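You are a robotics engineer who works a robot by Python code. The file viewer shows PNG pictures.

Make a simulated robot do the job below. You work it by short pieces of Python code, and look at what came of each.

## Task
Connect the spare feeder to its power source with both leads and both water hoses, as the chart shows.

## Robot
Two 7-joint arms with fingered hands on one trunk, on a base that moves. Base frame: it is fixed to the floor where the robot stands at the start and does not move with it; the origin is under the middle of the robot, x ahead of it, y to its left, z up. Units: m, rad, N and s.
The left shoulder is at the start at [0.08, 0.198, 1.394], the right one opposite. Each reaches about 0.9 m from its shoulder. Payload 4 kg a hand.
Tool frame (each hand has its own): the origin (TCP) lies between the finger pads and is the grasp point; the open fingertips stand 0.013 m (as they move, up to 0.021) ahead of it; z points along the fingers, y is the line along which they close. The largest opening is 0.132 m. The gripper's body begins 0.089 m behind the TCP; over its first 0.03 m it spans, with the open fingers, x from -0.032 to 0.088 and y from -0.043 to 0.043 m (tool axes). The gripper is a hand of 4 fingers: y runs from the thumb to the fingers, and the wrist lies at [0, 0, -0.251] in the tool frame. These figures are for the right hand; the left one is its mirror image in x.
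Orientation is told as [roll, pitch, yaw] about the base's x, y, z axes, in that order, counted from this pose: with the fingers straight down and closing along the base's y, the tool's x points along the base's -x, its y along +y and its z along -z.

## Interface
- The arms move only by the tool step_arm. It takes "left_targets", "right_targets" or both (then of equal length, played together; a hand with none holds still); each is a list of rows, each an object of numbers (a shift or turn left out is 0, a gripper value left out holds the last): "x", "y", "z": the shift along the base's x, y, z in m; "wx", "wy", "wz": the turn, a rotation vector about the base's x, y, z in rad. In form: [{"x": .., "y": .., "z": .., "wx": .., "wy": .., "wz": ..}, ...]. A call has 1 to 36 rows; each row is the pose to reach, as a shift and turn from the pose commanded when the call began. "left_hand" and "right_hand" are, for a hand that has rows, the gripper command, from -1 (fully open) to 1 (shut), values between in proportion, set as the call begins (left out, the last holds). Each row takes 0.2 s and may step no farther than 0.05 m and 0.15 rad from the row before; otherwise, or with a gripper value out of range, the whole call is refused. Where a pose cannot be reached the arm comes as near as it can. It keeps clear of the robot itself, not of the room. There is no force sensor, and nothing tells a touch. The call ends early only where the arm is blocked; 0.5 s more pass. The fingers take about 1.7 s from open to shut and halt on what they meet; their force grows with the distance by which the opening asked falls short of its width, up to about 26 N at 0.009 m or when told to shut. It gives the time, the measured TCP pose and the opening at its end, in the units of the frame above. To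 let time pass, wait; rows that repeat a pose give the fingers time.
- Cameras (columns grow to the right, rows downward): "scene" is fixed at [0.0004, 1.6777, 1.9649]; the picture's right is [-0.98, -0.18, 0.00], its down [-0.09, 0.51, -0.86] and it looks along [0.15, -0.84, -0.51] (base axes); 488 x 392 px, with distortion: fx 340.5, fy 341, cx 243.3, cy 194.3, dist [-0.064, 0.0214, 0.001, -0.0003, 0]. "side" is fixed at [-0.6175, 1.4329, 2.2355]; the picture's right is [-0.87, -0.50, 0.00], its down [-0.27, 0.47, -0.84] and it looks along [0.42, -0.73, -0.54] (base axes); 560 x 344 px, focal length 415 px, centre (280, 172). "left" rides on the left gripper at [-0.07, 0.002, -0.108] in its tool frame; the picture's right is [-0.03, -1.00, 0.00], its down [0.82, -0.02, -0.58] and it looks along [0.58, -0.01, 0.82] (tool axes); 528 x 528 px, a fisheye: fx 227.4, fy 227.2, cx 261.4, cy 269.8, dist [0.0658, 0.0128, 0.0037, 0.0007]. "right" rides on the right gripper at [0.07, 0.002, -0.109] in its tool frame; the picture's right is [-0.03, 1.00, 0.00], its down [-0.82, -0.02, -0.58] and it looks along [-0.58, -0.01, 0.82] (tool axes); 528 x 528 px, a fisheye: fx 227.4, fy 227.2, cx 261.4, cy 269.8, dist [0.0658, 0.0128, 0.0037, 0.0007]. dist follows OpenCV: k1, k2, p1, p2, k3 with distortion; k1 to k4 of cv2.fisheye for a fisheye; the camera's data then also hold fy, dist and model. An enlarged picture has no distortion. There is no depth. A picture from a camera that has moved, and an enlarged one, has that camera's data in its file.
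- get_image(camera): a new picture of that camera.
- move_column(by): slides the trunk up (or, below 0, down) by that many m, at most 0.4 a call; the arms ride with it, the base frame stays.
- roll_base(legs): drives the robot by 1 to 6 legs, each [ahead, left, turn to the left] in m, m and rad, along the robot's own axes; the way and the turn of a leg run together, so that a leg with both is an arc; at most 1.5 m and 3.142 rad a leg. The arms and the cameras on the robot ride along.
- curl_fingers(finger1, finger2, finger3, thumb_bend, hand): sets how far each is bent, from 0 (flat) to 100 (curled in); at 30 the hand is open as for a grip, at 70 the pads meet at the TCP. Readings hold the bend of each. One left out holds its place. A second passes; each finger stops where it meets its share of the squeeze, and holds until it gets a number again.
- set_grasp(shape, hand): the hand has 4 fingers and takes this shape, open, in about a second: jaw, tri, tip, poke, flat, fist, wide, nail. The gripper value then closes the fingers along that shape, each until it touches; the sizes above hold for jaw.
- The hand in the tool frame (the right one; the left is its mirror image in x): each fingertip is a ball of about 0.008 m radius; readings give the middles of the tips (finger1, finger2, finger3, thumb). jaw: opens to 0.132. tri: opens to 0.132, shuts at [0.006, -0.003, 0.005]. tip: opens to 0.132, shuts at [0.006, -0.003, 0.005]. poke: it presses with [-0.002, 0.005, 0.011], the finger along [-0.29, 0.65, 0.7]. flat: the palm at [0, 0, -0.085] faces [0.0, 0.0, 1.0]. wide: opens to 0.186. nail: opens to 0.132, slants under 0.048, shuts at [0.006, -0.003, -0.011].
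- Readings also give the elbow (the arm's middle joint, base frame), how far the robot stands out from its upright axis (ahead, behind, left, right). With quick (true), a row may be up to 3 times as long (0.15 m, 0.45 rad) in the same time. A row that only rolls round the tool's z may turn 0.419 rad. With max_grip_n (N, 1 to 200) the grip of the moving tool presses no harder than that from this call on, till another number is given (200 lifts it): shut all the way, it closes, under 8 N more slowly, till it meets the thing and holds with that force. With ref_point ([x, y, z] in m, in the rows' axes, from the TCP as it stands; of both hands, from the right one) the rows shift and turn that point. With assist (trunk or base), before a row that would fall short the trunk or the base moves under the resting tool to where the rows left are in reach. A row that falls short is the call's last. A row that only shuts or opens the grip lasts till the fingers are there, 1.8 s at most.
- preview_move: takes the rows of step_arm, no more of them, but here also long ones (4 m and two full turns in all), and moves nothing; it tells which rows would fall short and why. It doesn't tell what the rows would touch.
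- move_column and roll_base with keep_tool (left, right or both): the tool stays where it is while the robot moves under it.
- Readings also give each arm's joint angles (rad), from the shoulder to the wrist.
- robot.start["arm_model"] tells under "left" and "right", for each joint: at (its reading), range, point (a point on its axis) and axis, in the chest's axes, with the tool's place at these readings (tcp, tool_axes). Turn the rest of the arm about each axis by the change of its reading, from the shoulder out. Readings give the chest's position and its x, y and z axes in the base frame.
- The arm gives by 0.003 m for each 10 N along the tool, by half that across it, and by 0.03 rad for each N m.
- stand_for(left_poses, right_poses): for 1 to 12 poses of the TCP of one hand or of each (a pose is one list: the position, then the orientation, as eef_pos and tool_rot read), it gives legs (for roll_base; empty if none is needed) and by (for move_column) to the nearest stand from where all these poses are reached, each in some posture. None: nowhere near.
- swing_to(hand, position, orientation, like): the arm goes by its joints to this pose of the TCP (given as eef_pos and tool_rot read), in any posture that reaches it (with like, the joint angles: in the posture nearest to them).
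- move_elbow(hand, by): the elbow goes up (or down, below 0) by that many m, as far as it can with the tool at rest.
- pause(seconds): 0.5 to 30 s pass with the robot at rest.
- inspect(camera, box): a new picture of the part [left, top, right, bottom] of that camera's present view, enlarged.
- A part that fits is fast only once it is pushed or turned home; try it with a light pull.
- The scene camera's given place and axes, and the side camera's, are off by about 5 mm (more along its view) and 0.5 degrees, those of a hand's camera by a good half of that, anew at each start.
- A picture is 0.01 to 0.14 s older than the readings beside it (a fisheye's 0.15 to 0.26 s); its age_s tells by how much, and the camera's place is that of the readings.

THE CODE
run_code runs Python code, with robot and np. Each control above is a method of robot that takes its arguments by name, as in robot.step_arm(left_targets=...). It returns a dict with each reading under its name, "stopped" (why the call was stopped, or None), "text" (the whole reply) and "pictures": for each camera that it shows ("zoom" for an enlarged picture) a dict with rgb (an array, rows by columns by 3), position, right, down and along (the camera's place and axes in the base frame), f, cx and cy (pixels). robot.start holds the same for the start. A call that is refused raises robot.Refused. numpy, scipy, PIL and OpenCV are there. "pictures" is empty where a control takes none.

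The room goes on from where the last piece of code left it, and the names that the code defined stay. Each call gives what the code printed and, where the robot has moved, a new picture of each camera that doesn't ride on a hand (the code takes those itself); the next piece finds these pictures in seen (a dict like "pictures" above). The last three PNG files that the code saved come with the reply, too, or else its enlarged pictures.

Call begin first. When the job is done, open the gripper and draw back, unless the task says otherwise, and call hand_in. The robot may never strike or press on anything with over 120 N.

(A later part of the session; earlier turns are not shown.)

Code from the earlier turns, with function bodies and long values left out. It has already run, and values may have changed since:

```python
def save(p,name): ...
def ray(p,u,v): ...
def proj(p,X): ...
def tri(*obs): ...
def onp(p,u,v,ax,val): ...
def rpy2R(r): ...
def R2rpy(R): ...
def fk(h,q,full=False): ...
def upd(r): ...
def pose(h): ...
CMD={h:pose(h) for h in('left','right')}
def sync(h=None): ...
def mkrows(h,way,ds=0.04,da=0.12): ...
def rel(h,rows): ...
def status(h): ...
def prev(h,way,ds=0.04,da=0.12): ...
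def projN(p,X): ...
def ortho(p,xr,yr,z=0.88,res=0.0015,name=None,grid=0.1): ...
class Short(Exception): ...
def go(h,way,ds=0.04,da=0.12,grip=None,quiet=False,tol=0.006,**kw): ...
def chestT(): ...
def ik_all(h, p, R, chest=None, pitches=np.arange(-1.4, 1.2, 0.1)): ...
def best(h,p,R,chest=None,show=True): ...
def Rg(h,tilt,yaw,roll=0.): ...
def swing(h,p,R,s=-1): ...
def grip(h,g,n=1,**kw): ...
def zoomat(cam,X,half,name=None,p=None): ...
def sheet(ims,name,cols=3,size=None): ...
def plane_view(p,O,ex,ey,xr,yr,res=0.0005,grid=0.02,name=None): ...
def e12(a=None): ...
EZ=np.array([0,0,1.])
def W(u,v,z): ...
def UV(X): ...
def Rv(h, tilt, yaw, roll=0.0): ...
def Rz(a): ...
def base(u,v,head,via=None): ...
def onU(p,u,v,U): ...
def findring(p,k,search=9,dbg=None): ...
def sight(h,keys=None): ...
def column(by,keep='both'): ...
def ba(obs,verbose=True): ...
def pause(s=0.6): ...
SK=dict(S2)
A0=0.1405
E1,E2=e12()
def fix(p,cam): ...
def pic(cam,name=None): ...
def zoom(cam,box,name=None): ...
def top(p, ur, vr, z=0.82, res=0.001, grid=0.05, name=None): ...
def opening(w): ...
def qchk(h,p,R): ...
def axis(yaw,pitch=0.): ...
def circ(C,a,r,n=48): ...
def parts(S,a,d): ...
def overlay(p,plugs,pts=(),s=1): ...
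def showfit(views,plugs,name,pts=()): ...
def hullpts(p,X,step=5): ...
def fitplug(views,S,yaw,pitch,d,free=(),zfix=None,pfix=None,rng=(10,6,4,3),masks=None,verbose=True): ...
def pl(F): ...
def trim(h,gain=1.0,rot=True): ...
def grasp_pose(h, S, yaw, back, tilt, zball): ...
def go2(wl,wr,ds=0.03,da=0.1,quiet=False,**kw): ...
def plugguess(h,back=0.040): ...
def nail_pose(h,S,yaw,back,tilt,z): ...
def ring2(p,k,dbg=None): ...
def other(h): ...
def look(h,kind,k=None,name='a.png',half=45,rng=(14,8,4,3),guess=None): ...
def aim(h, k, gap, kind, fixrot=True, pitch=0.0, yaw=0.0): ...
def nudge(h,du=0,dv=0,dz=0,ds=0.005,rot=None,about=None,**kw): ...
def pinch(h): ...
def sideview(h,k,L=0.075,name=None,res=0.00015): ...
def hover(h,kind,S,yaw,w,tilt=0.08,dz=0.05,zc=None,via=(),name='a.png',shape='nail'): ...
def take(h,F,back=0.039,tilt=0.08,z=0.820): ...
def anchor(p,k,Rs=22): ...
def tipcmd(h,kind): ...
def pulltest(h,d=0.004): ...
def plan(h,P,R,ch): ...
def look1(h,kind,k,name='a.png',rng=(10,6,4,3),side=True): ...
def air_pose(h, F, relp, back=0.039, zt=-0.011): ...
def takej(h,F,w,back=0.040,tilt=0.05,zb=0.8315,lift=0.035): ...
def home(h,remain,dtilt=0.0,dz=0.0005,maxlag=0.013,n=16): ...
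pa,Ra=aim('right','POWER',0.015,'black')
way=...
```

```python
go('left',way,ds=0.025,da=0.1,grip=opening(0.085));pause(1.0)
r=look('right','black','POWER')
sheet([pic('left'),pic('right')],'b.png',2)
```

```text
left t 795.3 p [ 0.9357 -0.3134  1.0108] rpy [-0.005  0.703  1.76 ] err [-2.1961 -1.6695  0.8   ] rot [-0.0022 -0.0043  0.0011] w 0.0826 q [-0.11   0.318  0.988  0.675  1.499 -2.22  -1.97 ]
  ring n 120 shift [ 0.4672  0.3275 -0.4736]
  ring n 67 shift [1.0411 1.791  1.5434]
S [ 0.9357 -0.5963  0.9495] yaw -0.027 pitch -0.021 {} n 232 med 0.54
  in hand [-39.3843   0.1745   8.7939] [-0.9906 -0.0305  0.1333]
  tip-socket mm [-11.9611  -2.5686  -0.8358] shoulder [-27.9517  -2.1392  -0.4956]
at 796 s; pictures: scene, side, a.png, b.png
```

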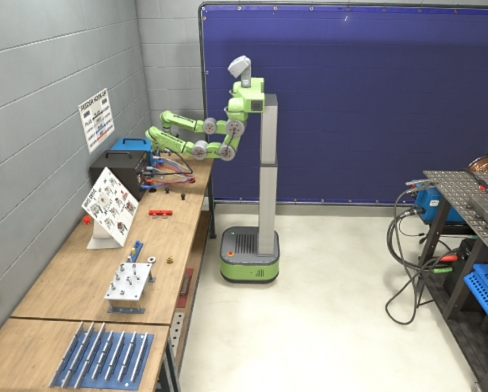

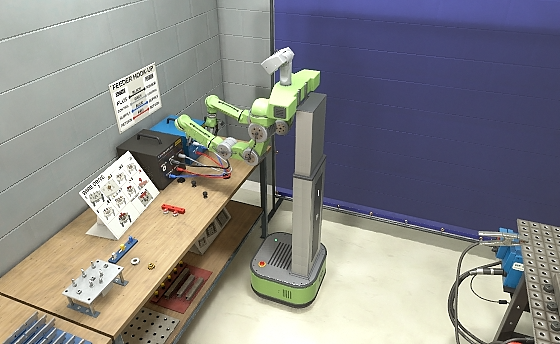

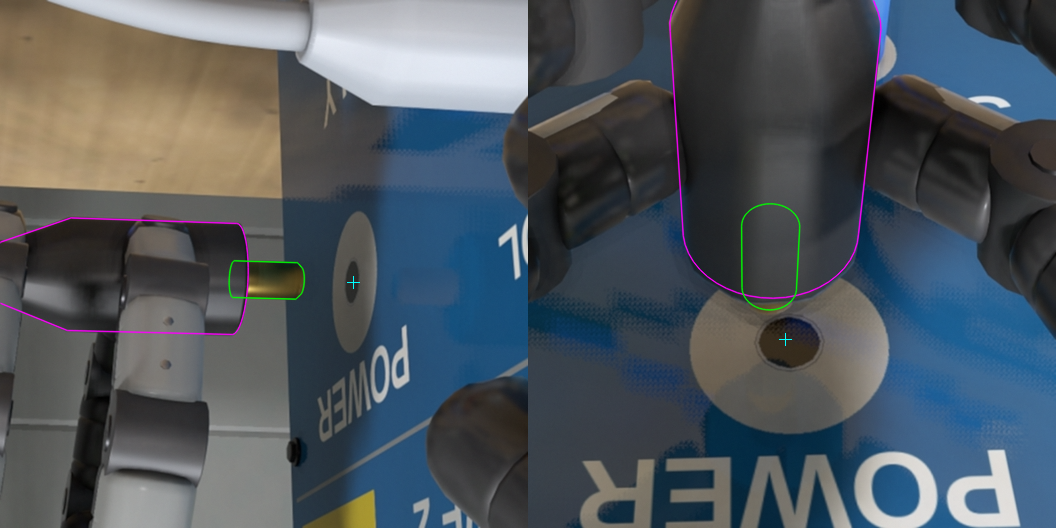

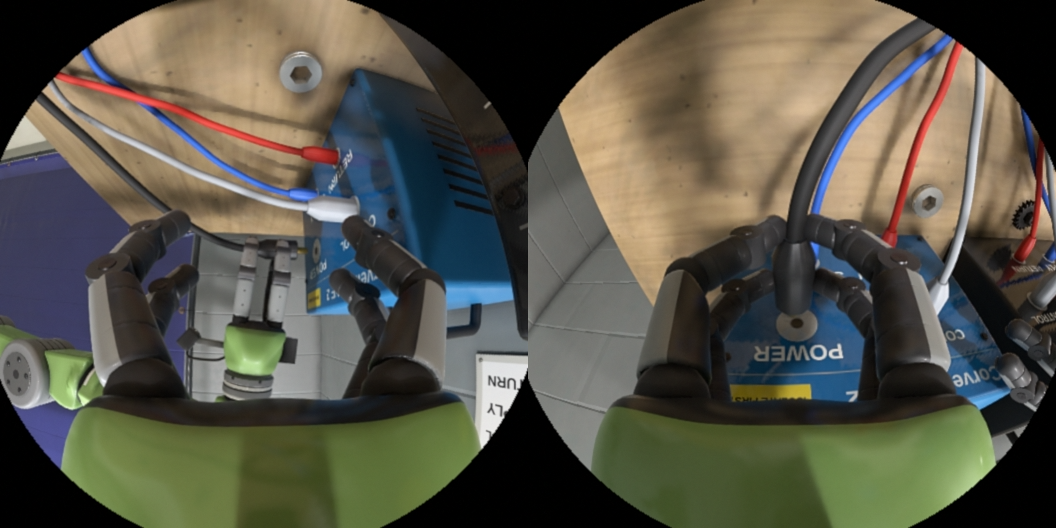

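```python
pa,Ra=aim('right','POWER',0.003,'black');print(UV(pa),UV(pa-CMD['right'][0])*1000)
go('right',[(pa-E1*0.005+E2*0.001,Ra),(pa+E2*0.001,Ra)],ds=0.004,da=0.03);pause(1.0)
r=look('right','black','POWER')
_=sideview('right','POWER',name='sv.png')
```

```text
[ 0.9045 -0.5956  0.9534] [ 8.3852 -1.3845 -1.0626]
right t 797.4 p [ 0.9797 -0.4645  0.9529] rpy [ 0.016 -0.13   0.161] err [ 0.8835 -2.3956 -0.5457] rot [ 0.0023  0.0046 -0.0078] w 0.0109 q [-0.03   0.253  1.206  0.438  0.792 -2.203 -0.782]
  ring n 113 shift [ 0.4095  0.3299 -0.5347]
  ring n 76 shift [ 0.3104 -0.712   0.3871]
S [ 0.9446 -0.5963  0.9483] yaw -0.003 pitch -0.004 {} n 221 med 0.53
  in hand [-38.7901  -0.4363  10.1305] [-0.9907 -0.0297  0.1331]
  tip-socket mm [-3.0545 -2.1745 -1.7882] shoulder [-19.0543  -2.1225  -1.7245]
  ring n 114 shift [ 0.407   0.3279 -0.5316]
  ring n 74 shift [ 0.3094 -0.7273  0.3845]
at 798 s; pictures: scene, side, a.png, sv.png
```

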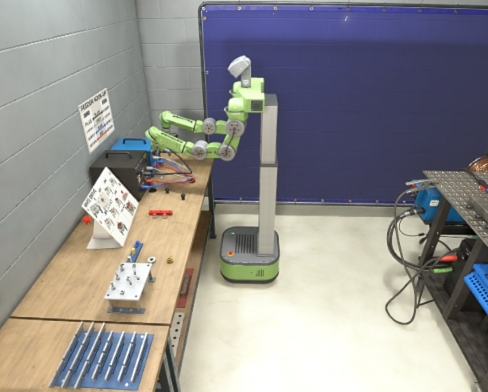

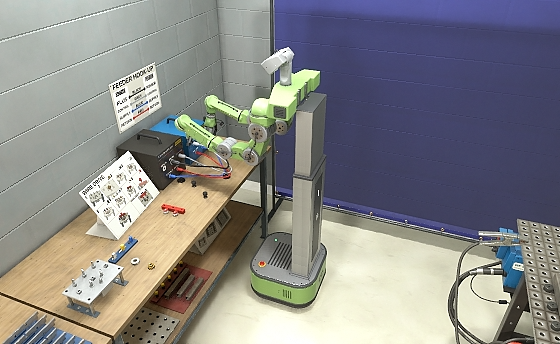

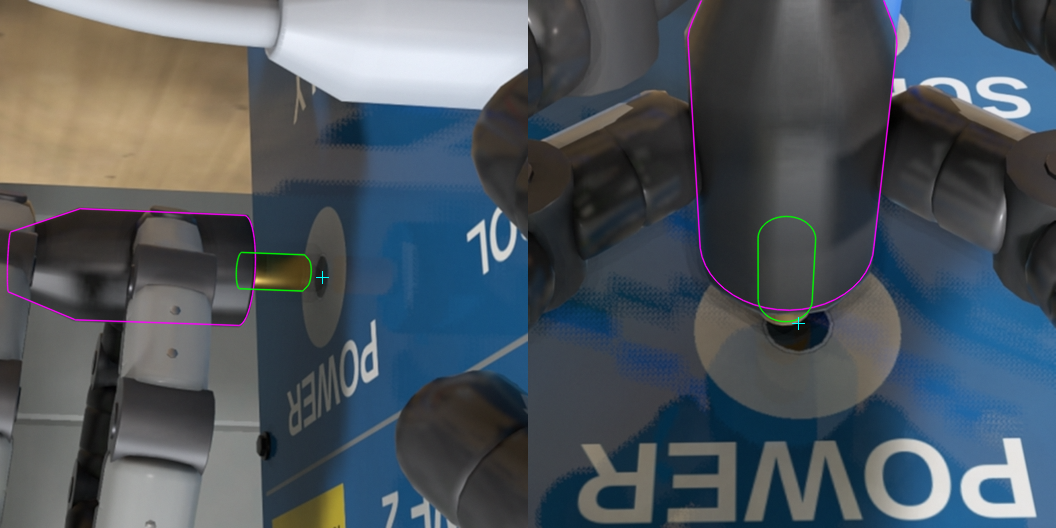

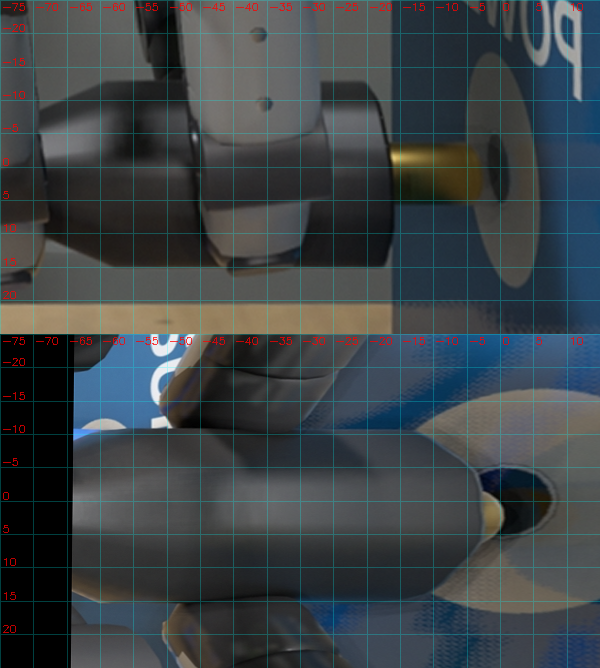

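```python
nudge('right',0.001,0.002,0.0017,ds=0.003);pause(1.0)
r=look('right','black','POWER')
_=sideview('right','POWER',name='sv.png')
```

```text
right t 799.1 p [ 0.9785 -0.4625  0.9556] rpy [ 0.015 -0.13   0.165] err [-1.0265 -2.516   0.4543] rot [ 0.0013  0.0045 -0.004 ] w 0.0109 q [-0.033  0.257  1.208  0.435  0.794 -2.206 -0.778]
  ring n 110 shift [ 0.5159  0.3274 -0.4286]
  ring n 78 shift [ 0.4796 -0.7936  0.6267]
S [ 0.9453 -0.5938  0.9502] yaw -0.002 pitch -0.004 {} n 233 med 0.51
  in hand [-39.7503   0.1207  10.4584] [-0.9907 -0.0287  0.1332]
  tip-socket mm [-2.3041  0.3793  0.1176] shoulder [-18.3039   0.4148   0.1832]
  ring n 110 shift [ 0.4211  0.3288 -0.5208]
  ring n 75 shift [ 0.5198 -0.7462  0.6836]
at 800 s; pictures: scene, side, a.png, sv.png
```

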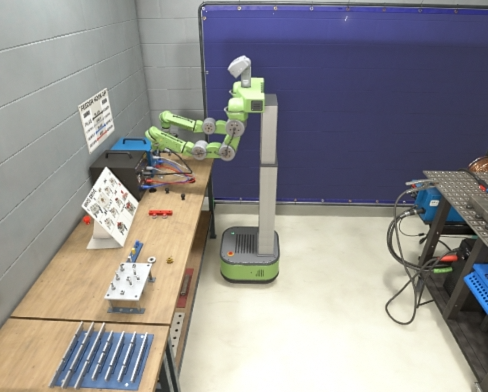

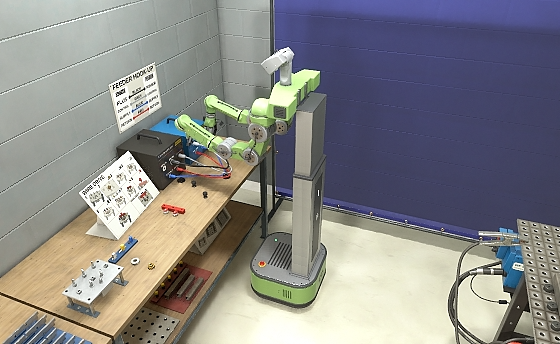

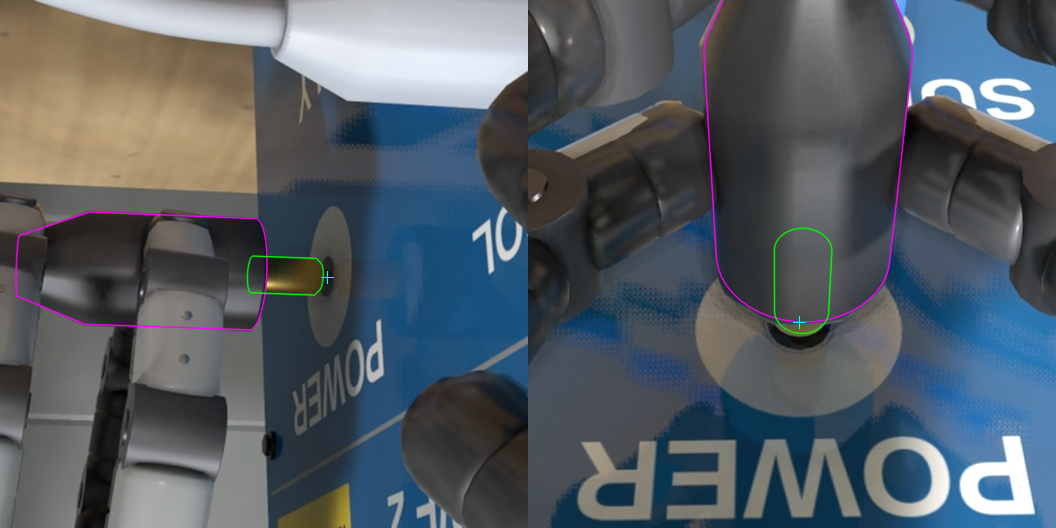

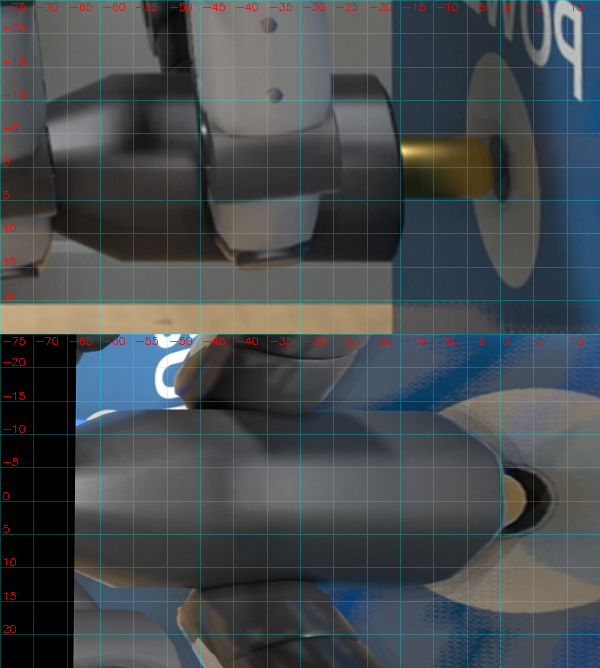

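```python
u0=UV(pose('right')[0])[0]
nudge('right',0.008,-0.0003,0,ds=0.002,tol=0.03);pause(0.9)
adv=UV(pose('right')[0])[0]-u0;print('adv',adv*1000)
_=sideview('right','POWER',name='sv.png')
```

```text
right t 801.3 p [ 0.9867 -0.4619  0.9561] rpy [ 0.016 -0.127  0.167] err [-0.7897 -2.7392  0.9543] rot [ 0.0017  0.0076 -0.0018] w 0.0109 q [-0.031  0.305  1.168  0.417  0.785 -2.19  -0.791]
adv 7.807162509980925
  ring n 114 shift [ 0.4151  0.3129 -0.4799]
  ring n 56 shift [0.1847 0.224  0.2511]
at 802 s; pictures: scene, side, sv.png
```

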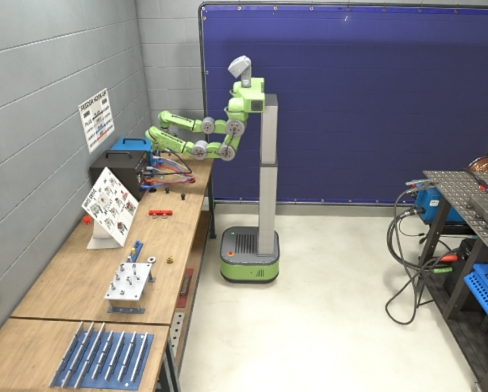

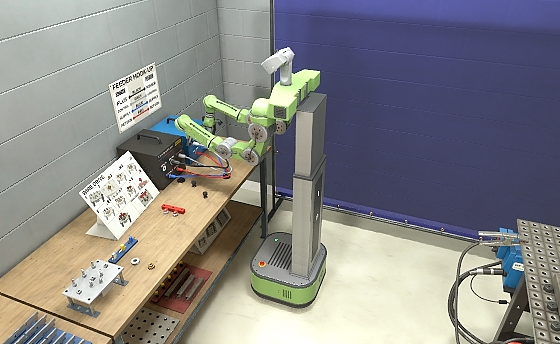

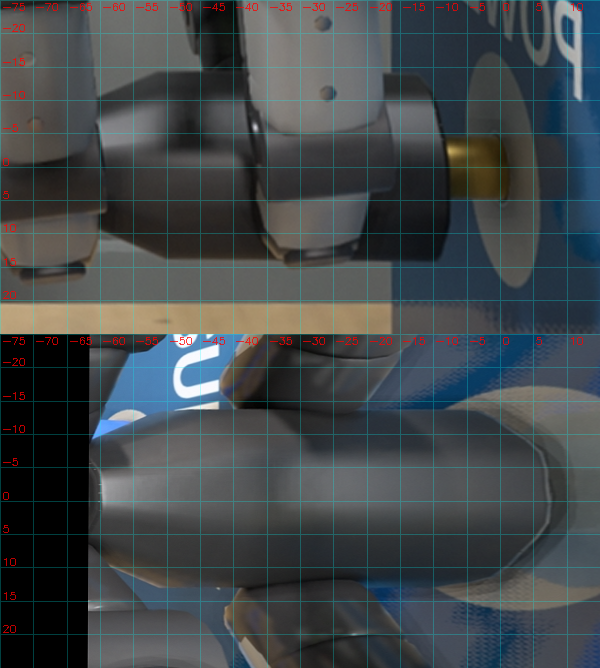

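```python
home('right',0.011,dtilt=0,dz=0.0);pause(0.9)
_=sideview('right','POWER',name='sv.png')
r=look('right','black','POWER',guess=(SK['POWER']-E1*0.001,axis(0,0.0)))
```

```text
adv 1.0 lag 2.0 [-1.8506  0.1543] 0.0109
   adv 3.7 lag 1.4 [-1.4225 -1.0457] 0.0109
   adv 4.4 lag 2.7 [-3.1328 -0.3457] 0.011
   adv 4.9 lag 4.2 [-3.2028 -0.5457] 0.011
   adv 7.4 lag 3.6 [-2.2517 -0.6457] 0.011
   adv 6.7 lag 6.4 [-1.6446 -0.9457] 0.011
   adv 10.0 lag 5.1 [-2.6158  0.0543] 0.011
   adv 10.5 lag 6.5 [-2.2898  0.2543] 0.011
home
  ring n 88 shift [-0.2167 -0.1372  0.1736]
  ring n 57 shift [0.6421 0.1881 0.7705]
  ring n 84 shift [-0.0844 -0.1132  0.2318]
  ring n 63 shift [0.615  0.146  0.7371]
S [ 0.9639 -0.5936  0.9502] yaw -0.000 pitch -0.002 {} n 229 med 0.73
  in hand [-39.6753   0.2161  10.0349] [-0.9913 -0.0336  0.1273]
  tip-socket mm [16.2876  0.5408  0.1977] shoulder [0.2876 0.5459 0.2319]
at 808 s; pictures: scene, side, sv.png, a.png
```

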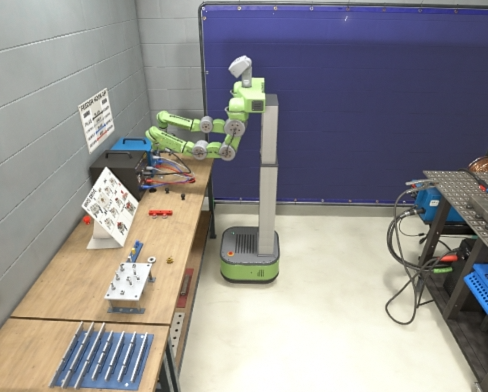

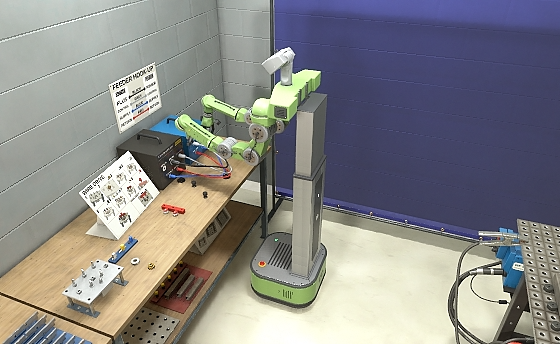

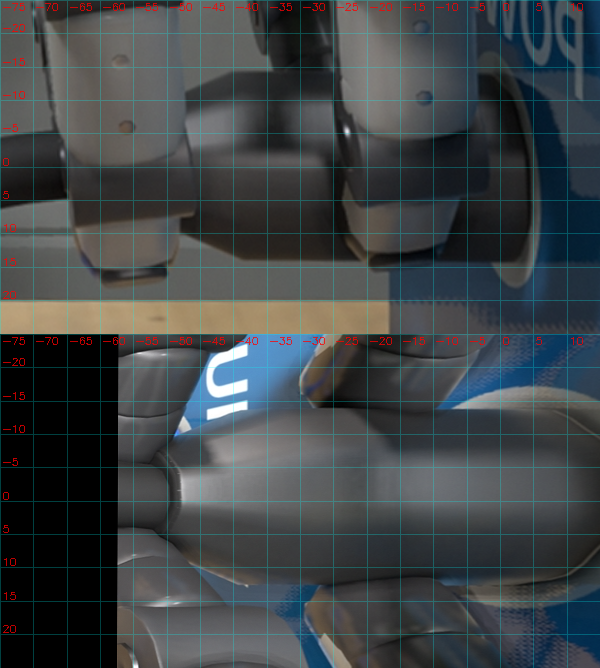

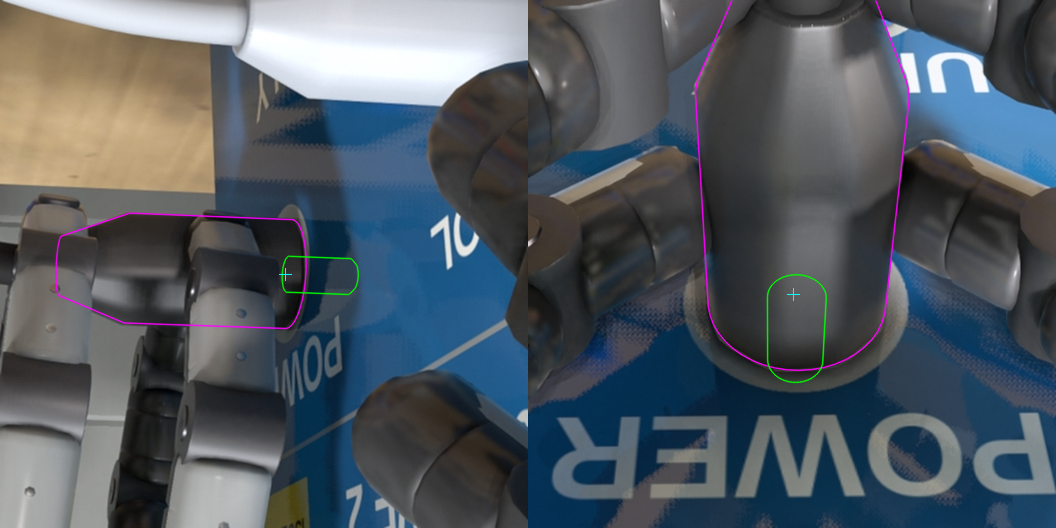

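```python
pulltest('right',0.003)
grip('right',opening(0.022),n=3);pause(0.5)
grip('right',opening(0.05),n=3);pause(0.5)
nudge('right',-0.012,0,0.05,ds=0.01);pause(0.9)
_=sideview('right','POWER',name='sv.png')
sheet([pic('left'),pic('right')],'b.png',2)
```

```text
pull: hand moved -0.7 of 3.0
right grip 0.6666666666666667 w 0.0237 bend [63.0, 62.0, 64.0, 63.0] tips [[0.0181, 0.019, 0.0055], [-0.0181, 0.0213, 0.0058], [-0.0181, -0.0197, 0.0048], [0.0201, -0.0192, 0.005]]
right grip 0.24242424242424243 w 0.0504 bend [55.0, 55.0, 55.0, 55.0] tips [[0.0177, 0.0327, 0.0049], [-0.0179, 0.0331, 0.0047], [-0.0176, -0.0329, 0.0051], [0.0188, -0.0329, 0.0049]]
right t 815.7 p [ 0.9858 -0.4645  1.0036] rpy [ 0.015 -0.137  0.163] err [ 0.0818 -2.7195 -1.6   ] rot [ 0.0024 -0.0024 -0.006 ] w 0.0504 q [-0.028  0.344  1.276  0.346  0.859 -2.304 -0.717]
  ring n 84 shift [ 0.1174  0.4173 -1.0521]
  ring n 83 shift [-0.3159 -0.6413 -0.3174]
at 817 s; pictures: scene, side, sv.png, b.png
```

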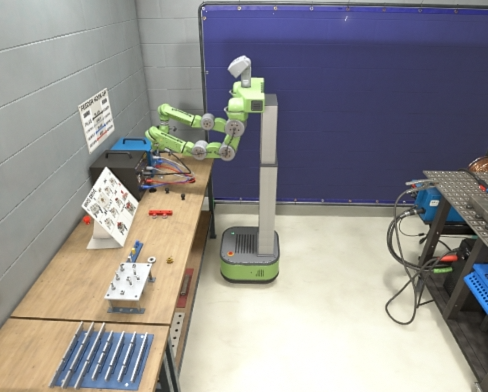

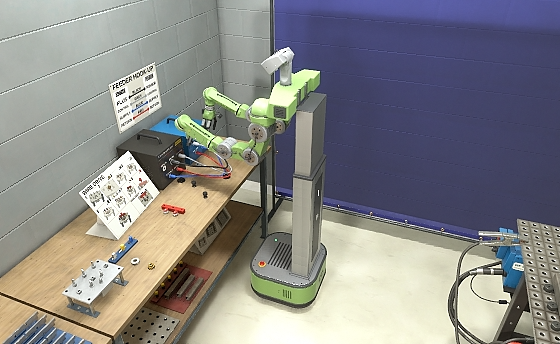

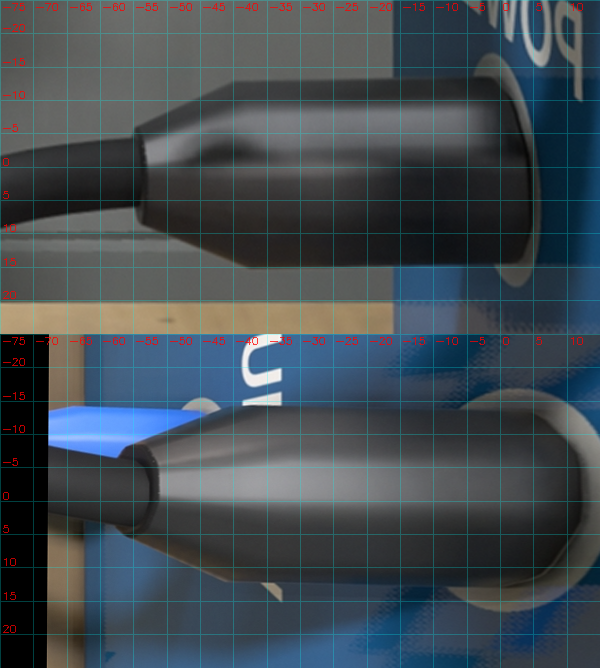

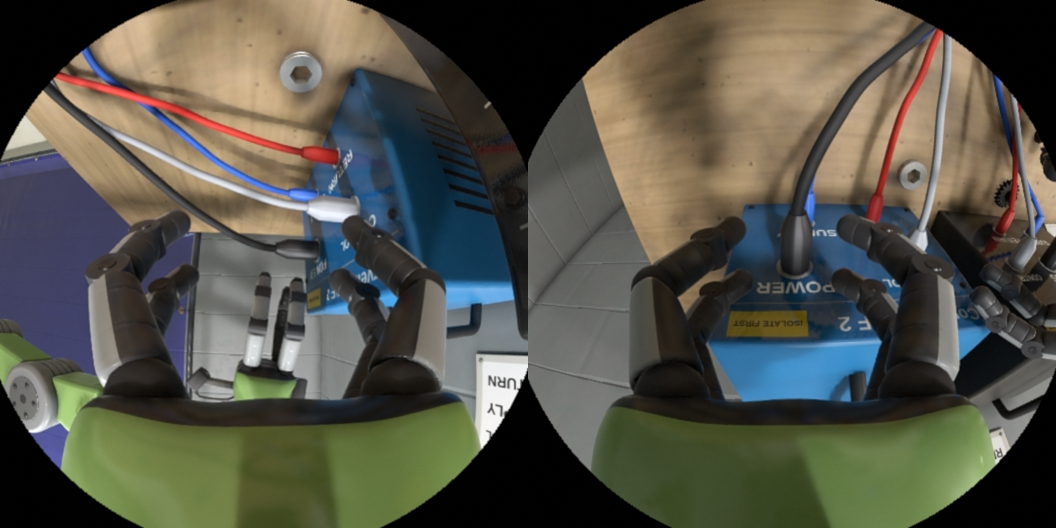

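```python
go2([(W(0.87,-0.40,1.07),Rv('left',0.6,A0-1.3)),(W(0.85,-0.30,1.08),Rv('left',0.3,A0-0.4)),(W(0.87,-0.27,1.05),Rv('left',0.1,A0))],
    [(W(0.88,-0.595,1.06),Rv('right',0.2,A0)),(W(0.87,-0.57,1.06),Rv('right',0.2,A0)),(W(0.87,-0.54,1.05),Rv('right',0.1,A0))],ds=0.025)
grip('left',-1,n=4);grip('right',-1,n=4);pause(2.0)
print({k:np.round(UV(v),4) for k,v in SK.items()})
ims=[]
for k,X in SK.items():
    if k=='MINUS': continue
    h='right' if UV(X)[1]>-0.4 else 'left'
    try: ims.append(zoomat(h,X-E1*0.015,24))
    except Exception as e: print(k,e)
sheet(ims,'a.png',4)
sheet([pic('left'),pic('right'),zoom('side',[110,55,175,140])],'b.png',3)
```

```text
left t 820.6 p [ 0.8994 -0.1459  1.0503] rpy [-0.007  0.099 -3.003] err [ 0.1626 -0.3938  0.3   ] rot [ 0.0068  0.002  -0.0012] w 0.0826 q [-0.103  0.269  1.515  0.269  1.007 -2.55  -0.456]
right t 820.6 p [ 0.9379 -0.4145  1.0492] rpy [-0.002 -0.099  0.137] err [ 0.8523 -1.6543 -0.8   ] rot [-0.0021  0.0007 -0.0037] w 0.0504 q [-0.152  0.286  1.515  0.237  0.977 -2.517 -0.424]
left grip -1 w 0.1323 bend [30.0, 30.0, 30.0, 30.0] tips [[-0.0179, 0.0735, 0.0057], [0.018, 0.0748, 0.0062], [0.018, -0.0738, 0.0061], [-0.0187, -0.0739, 0.0046]]
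right grip -1 w 0.1319 bend [30.0, 30.0, 30.0, 30.0] tips [[0.0181, 0.0738, 0.0053], [-0.0184, 0.0736, 0.0051], [-0.0172, -0.0745, 0.0059], [0.0192, -0.0753, 0.0051]]
{'MINUS': array([ 0.9635, -0.1592,  0.95  ]), 'PLUS': array([ 0.9635, -0.2394,  0.95  ]), 'sCTRL': array([ 0.9635, -0.3194,  0.95  ]), 'sSUP': array([ 0.9635, -0.1994,  0.8749]), 'sRET': array([ 0.9635, -0.2793,  0.8749]), 'POWER': array([ 0.9636, -0.5942,  0.95  ]), 'fCTRL': array([ 0.9636, -0.4842,  0.95  ]), 'fSUP': array([ 0.9636, -0.5792,  0.8749]), 'fRET': array([ 0.9636, -0.4992,  0.8749])}
at 826 s; pictures: scene, side, b.png
```

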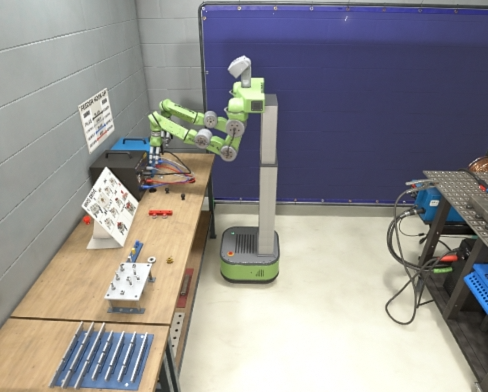

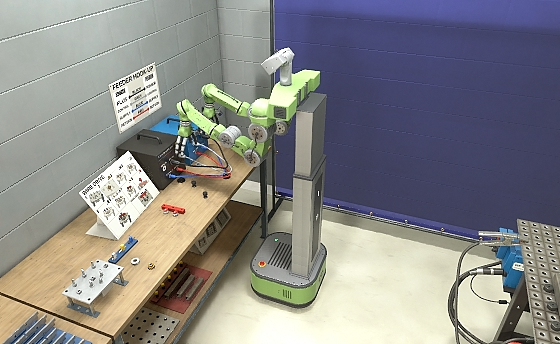

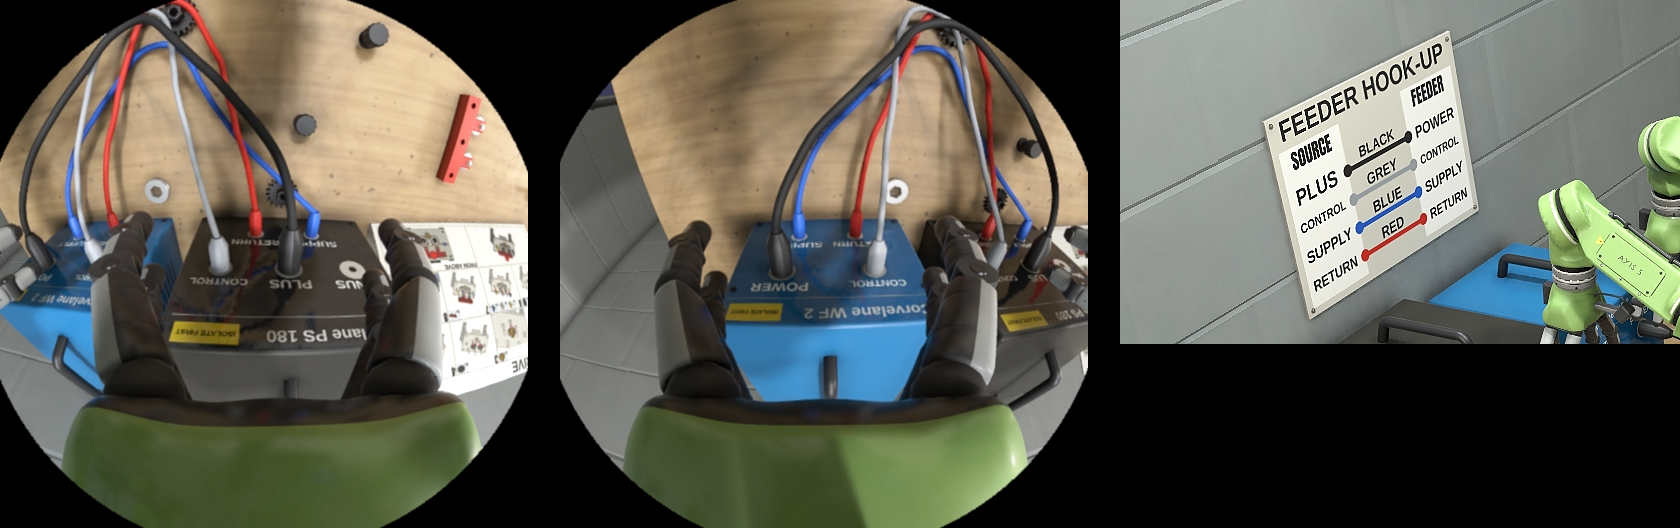

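```python
print(len(ims))
from PIL import Image as _I
ims=[]
for k in ['PLUS','sCTRL','sSUP','sRET','POWER','fCTRL','fSUP','fRET']:
    X=SK[k];h='left' if UV(X)[1]>-0.4 else 'right'
    z=zoomat(h,X-E1*0.012,26);ims.append(np.asarray(_I.fromarray(np.asarray(z['rgb']).astype('uint8')).resize((380,380)).rotate(180)))
_I.fromarray(np.vstack([np.hstack(ims[:4]),np.hstack(ims[4:])])).save('fin.png')
pL=pic('left');top(pL,(0.6,1.0),(-0.55,0.1),z=0.83,res=0.0008,name='t.png');None
```

```text
8
at 826 s; pictures: fin.png, t.png
```

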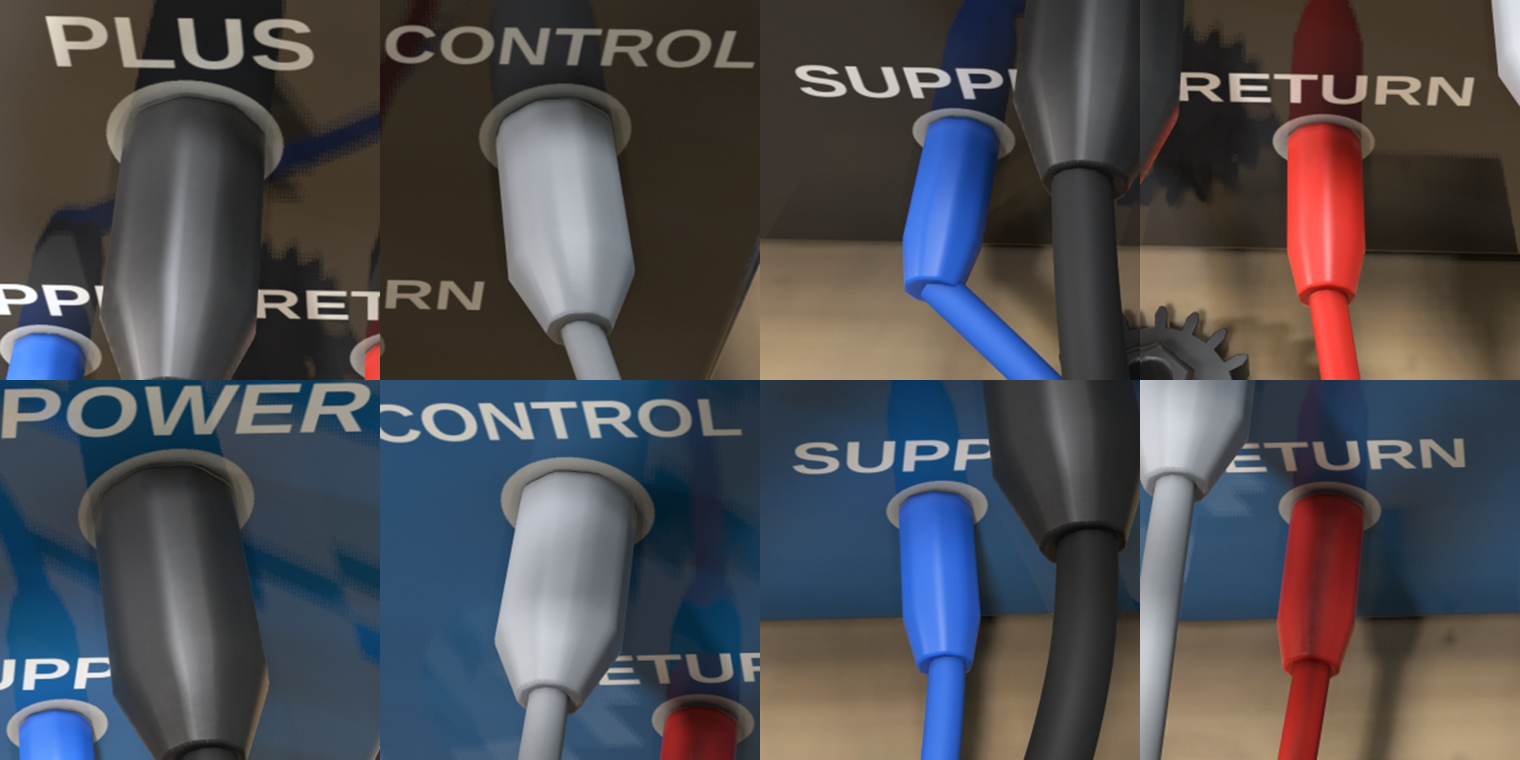

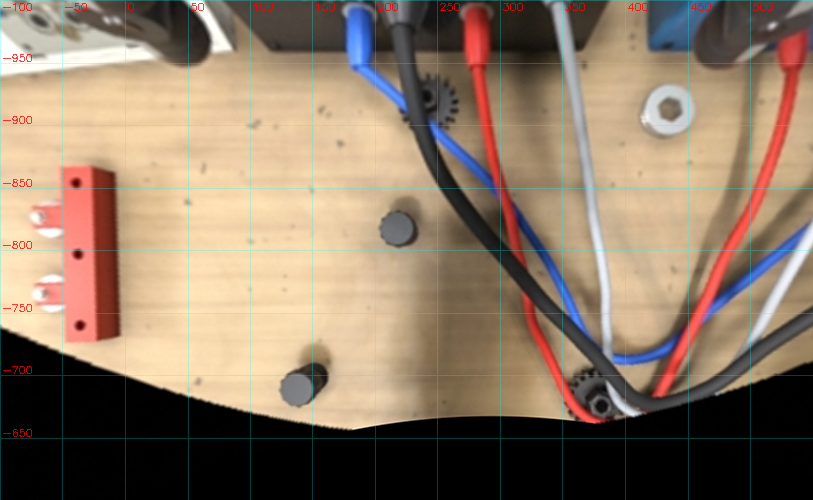

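```python
go2((W(0.83,-0.24,1.12),Rv('left',0.45,A0)),(W(0.83,-0.59,1.12),Rv('right',0.45,A0)),ds=0.025)
base(0.07,-0.417,A0);pause(3.0)
status('left');status('right')
sheet([zoomat('scene',W(0.8,-0.36,0.9),36),zoomat('side',W(0.8,-0.36,0.9),40)],'end.png',2)
```

```text
left t 827.7 p [ 0.8541 -0.1219  1.1196] rpy [-0.004  0.454 -3.   ] err [-1.3304 -0.4966 -0.4   ] rot [ 0.0041 -0.0035  0.0028] w 0.1323 q [-0.054 -0.209  1.681  0.958  1.035 -2.601 -0.469]
right t 827.7 p [ 0.906  -0.4706  1.1203] rpy [ 0.008 -0.453  0.138] err [ 1.5562 -2.6455  0.3   ] rot [ 0.0075 -0.002   0.001 ] w 0.1319 q [-0.061 -0.202  1.679  0.951  1.037 -2.595 -0.461]
[[-0.20663333416402124, 0.0032729507834056565, 0.0]]
 None [0.1234, -0.4048, 0.146] [ 0.0725 -0.4168  1.2831]
left t 833.0 p [ 0.6513 -0.1459  1.1201] rpy [-0.005  0.453 -2.998] err [ 1.1  0.7 -0.4] rot [0. 0. 0.] w 0.1323 q [-0.056 -0.209  1.684  0.956  1.035 -2.604 -0.468]
right t 833.0 p [ 0.7021 -0.4971  1.1193] rpy [ 0.008 -0.453  0.14 ] err [ 0.9 -2.2 -2.2] rot [0. 0. 0.] w 0.1319 q [-0.061 -0.208  1.684  0.951  1.04  -2.601 -0.457]
at 833 s; pictures: scene, side, end.png
```

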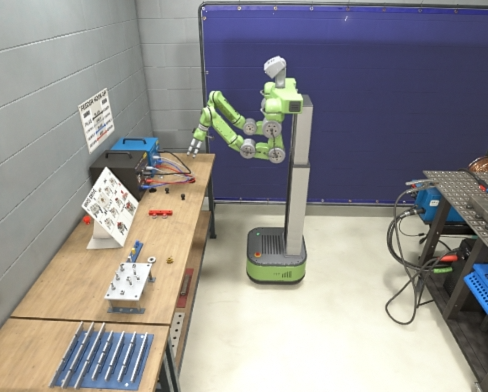

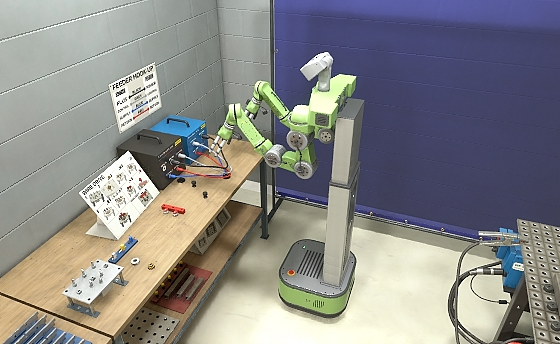

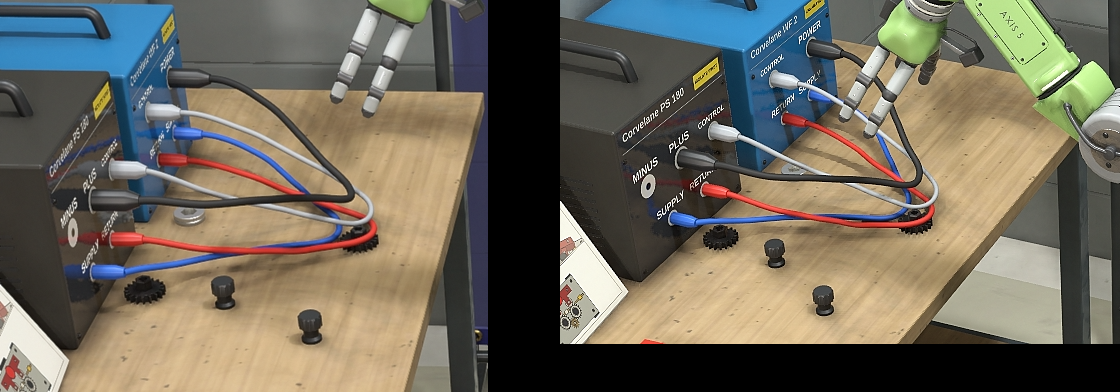

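Request:
hand_in()

```text
Handed in.
```

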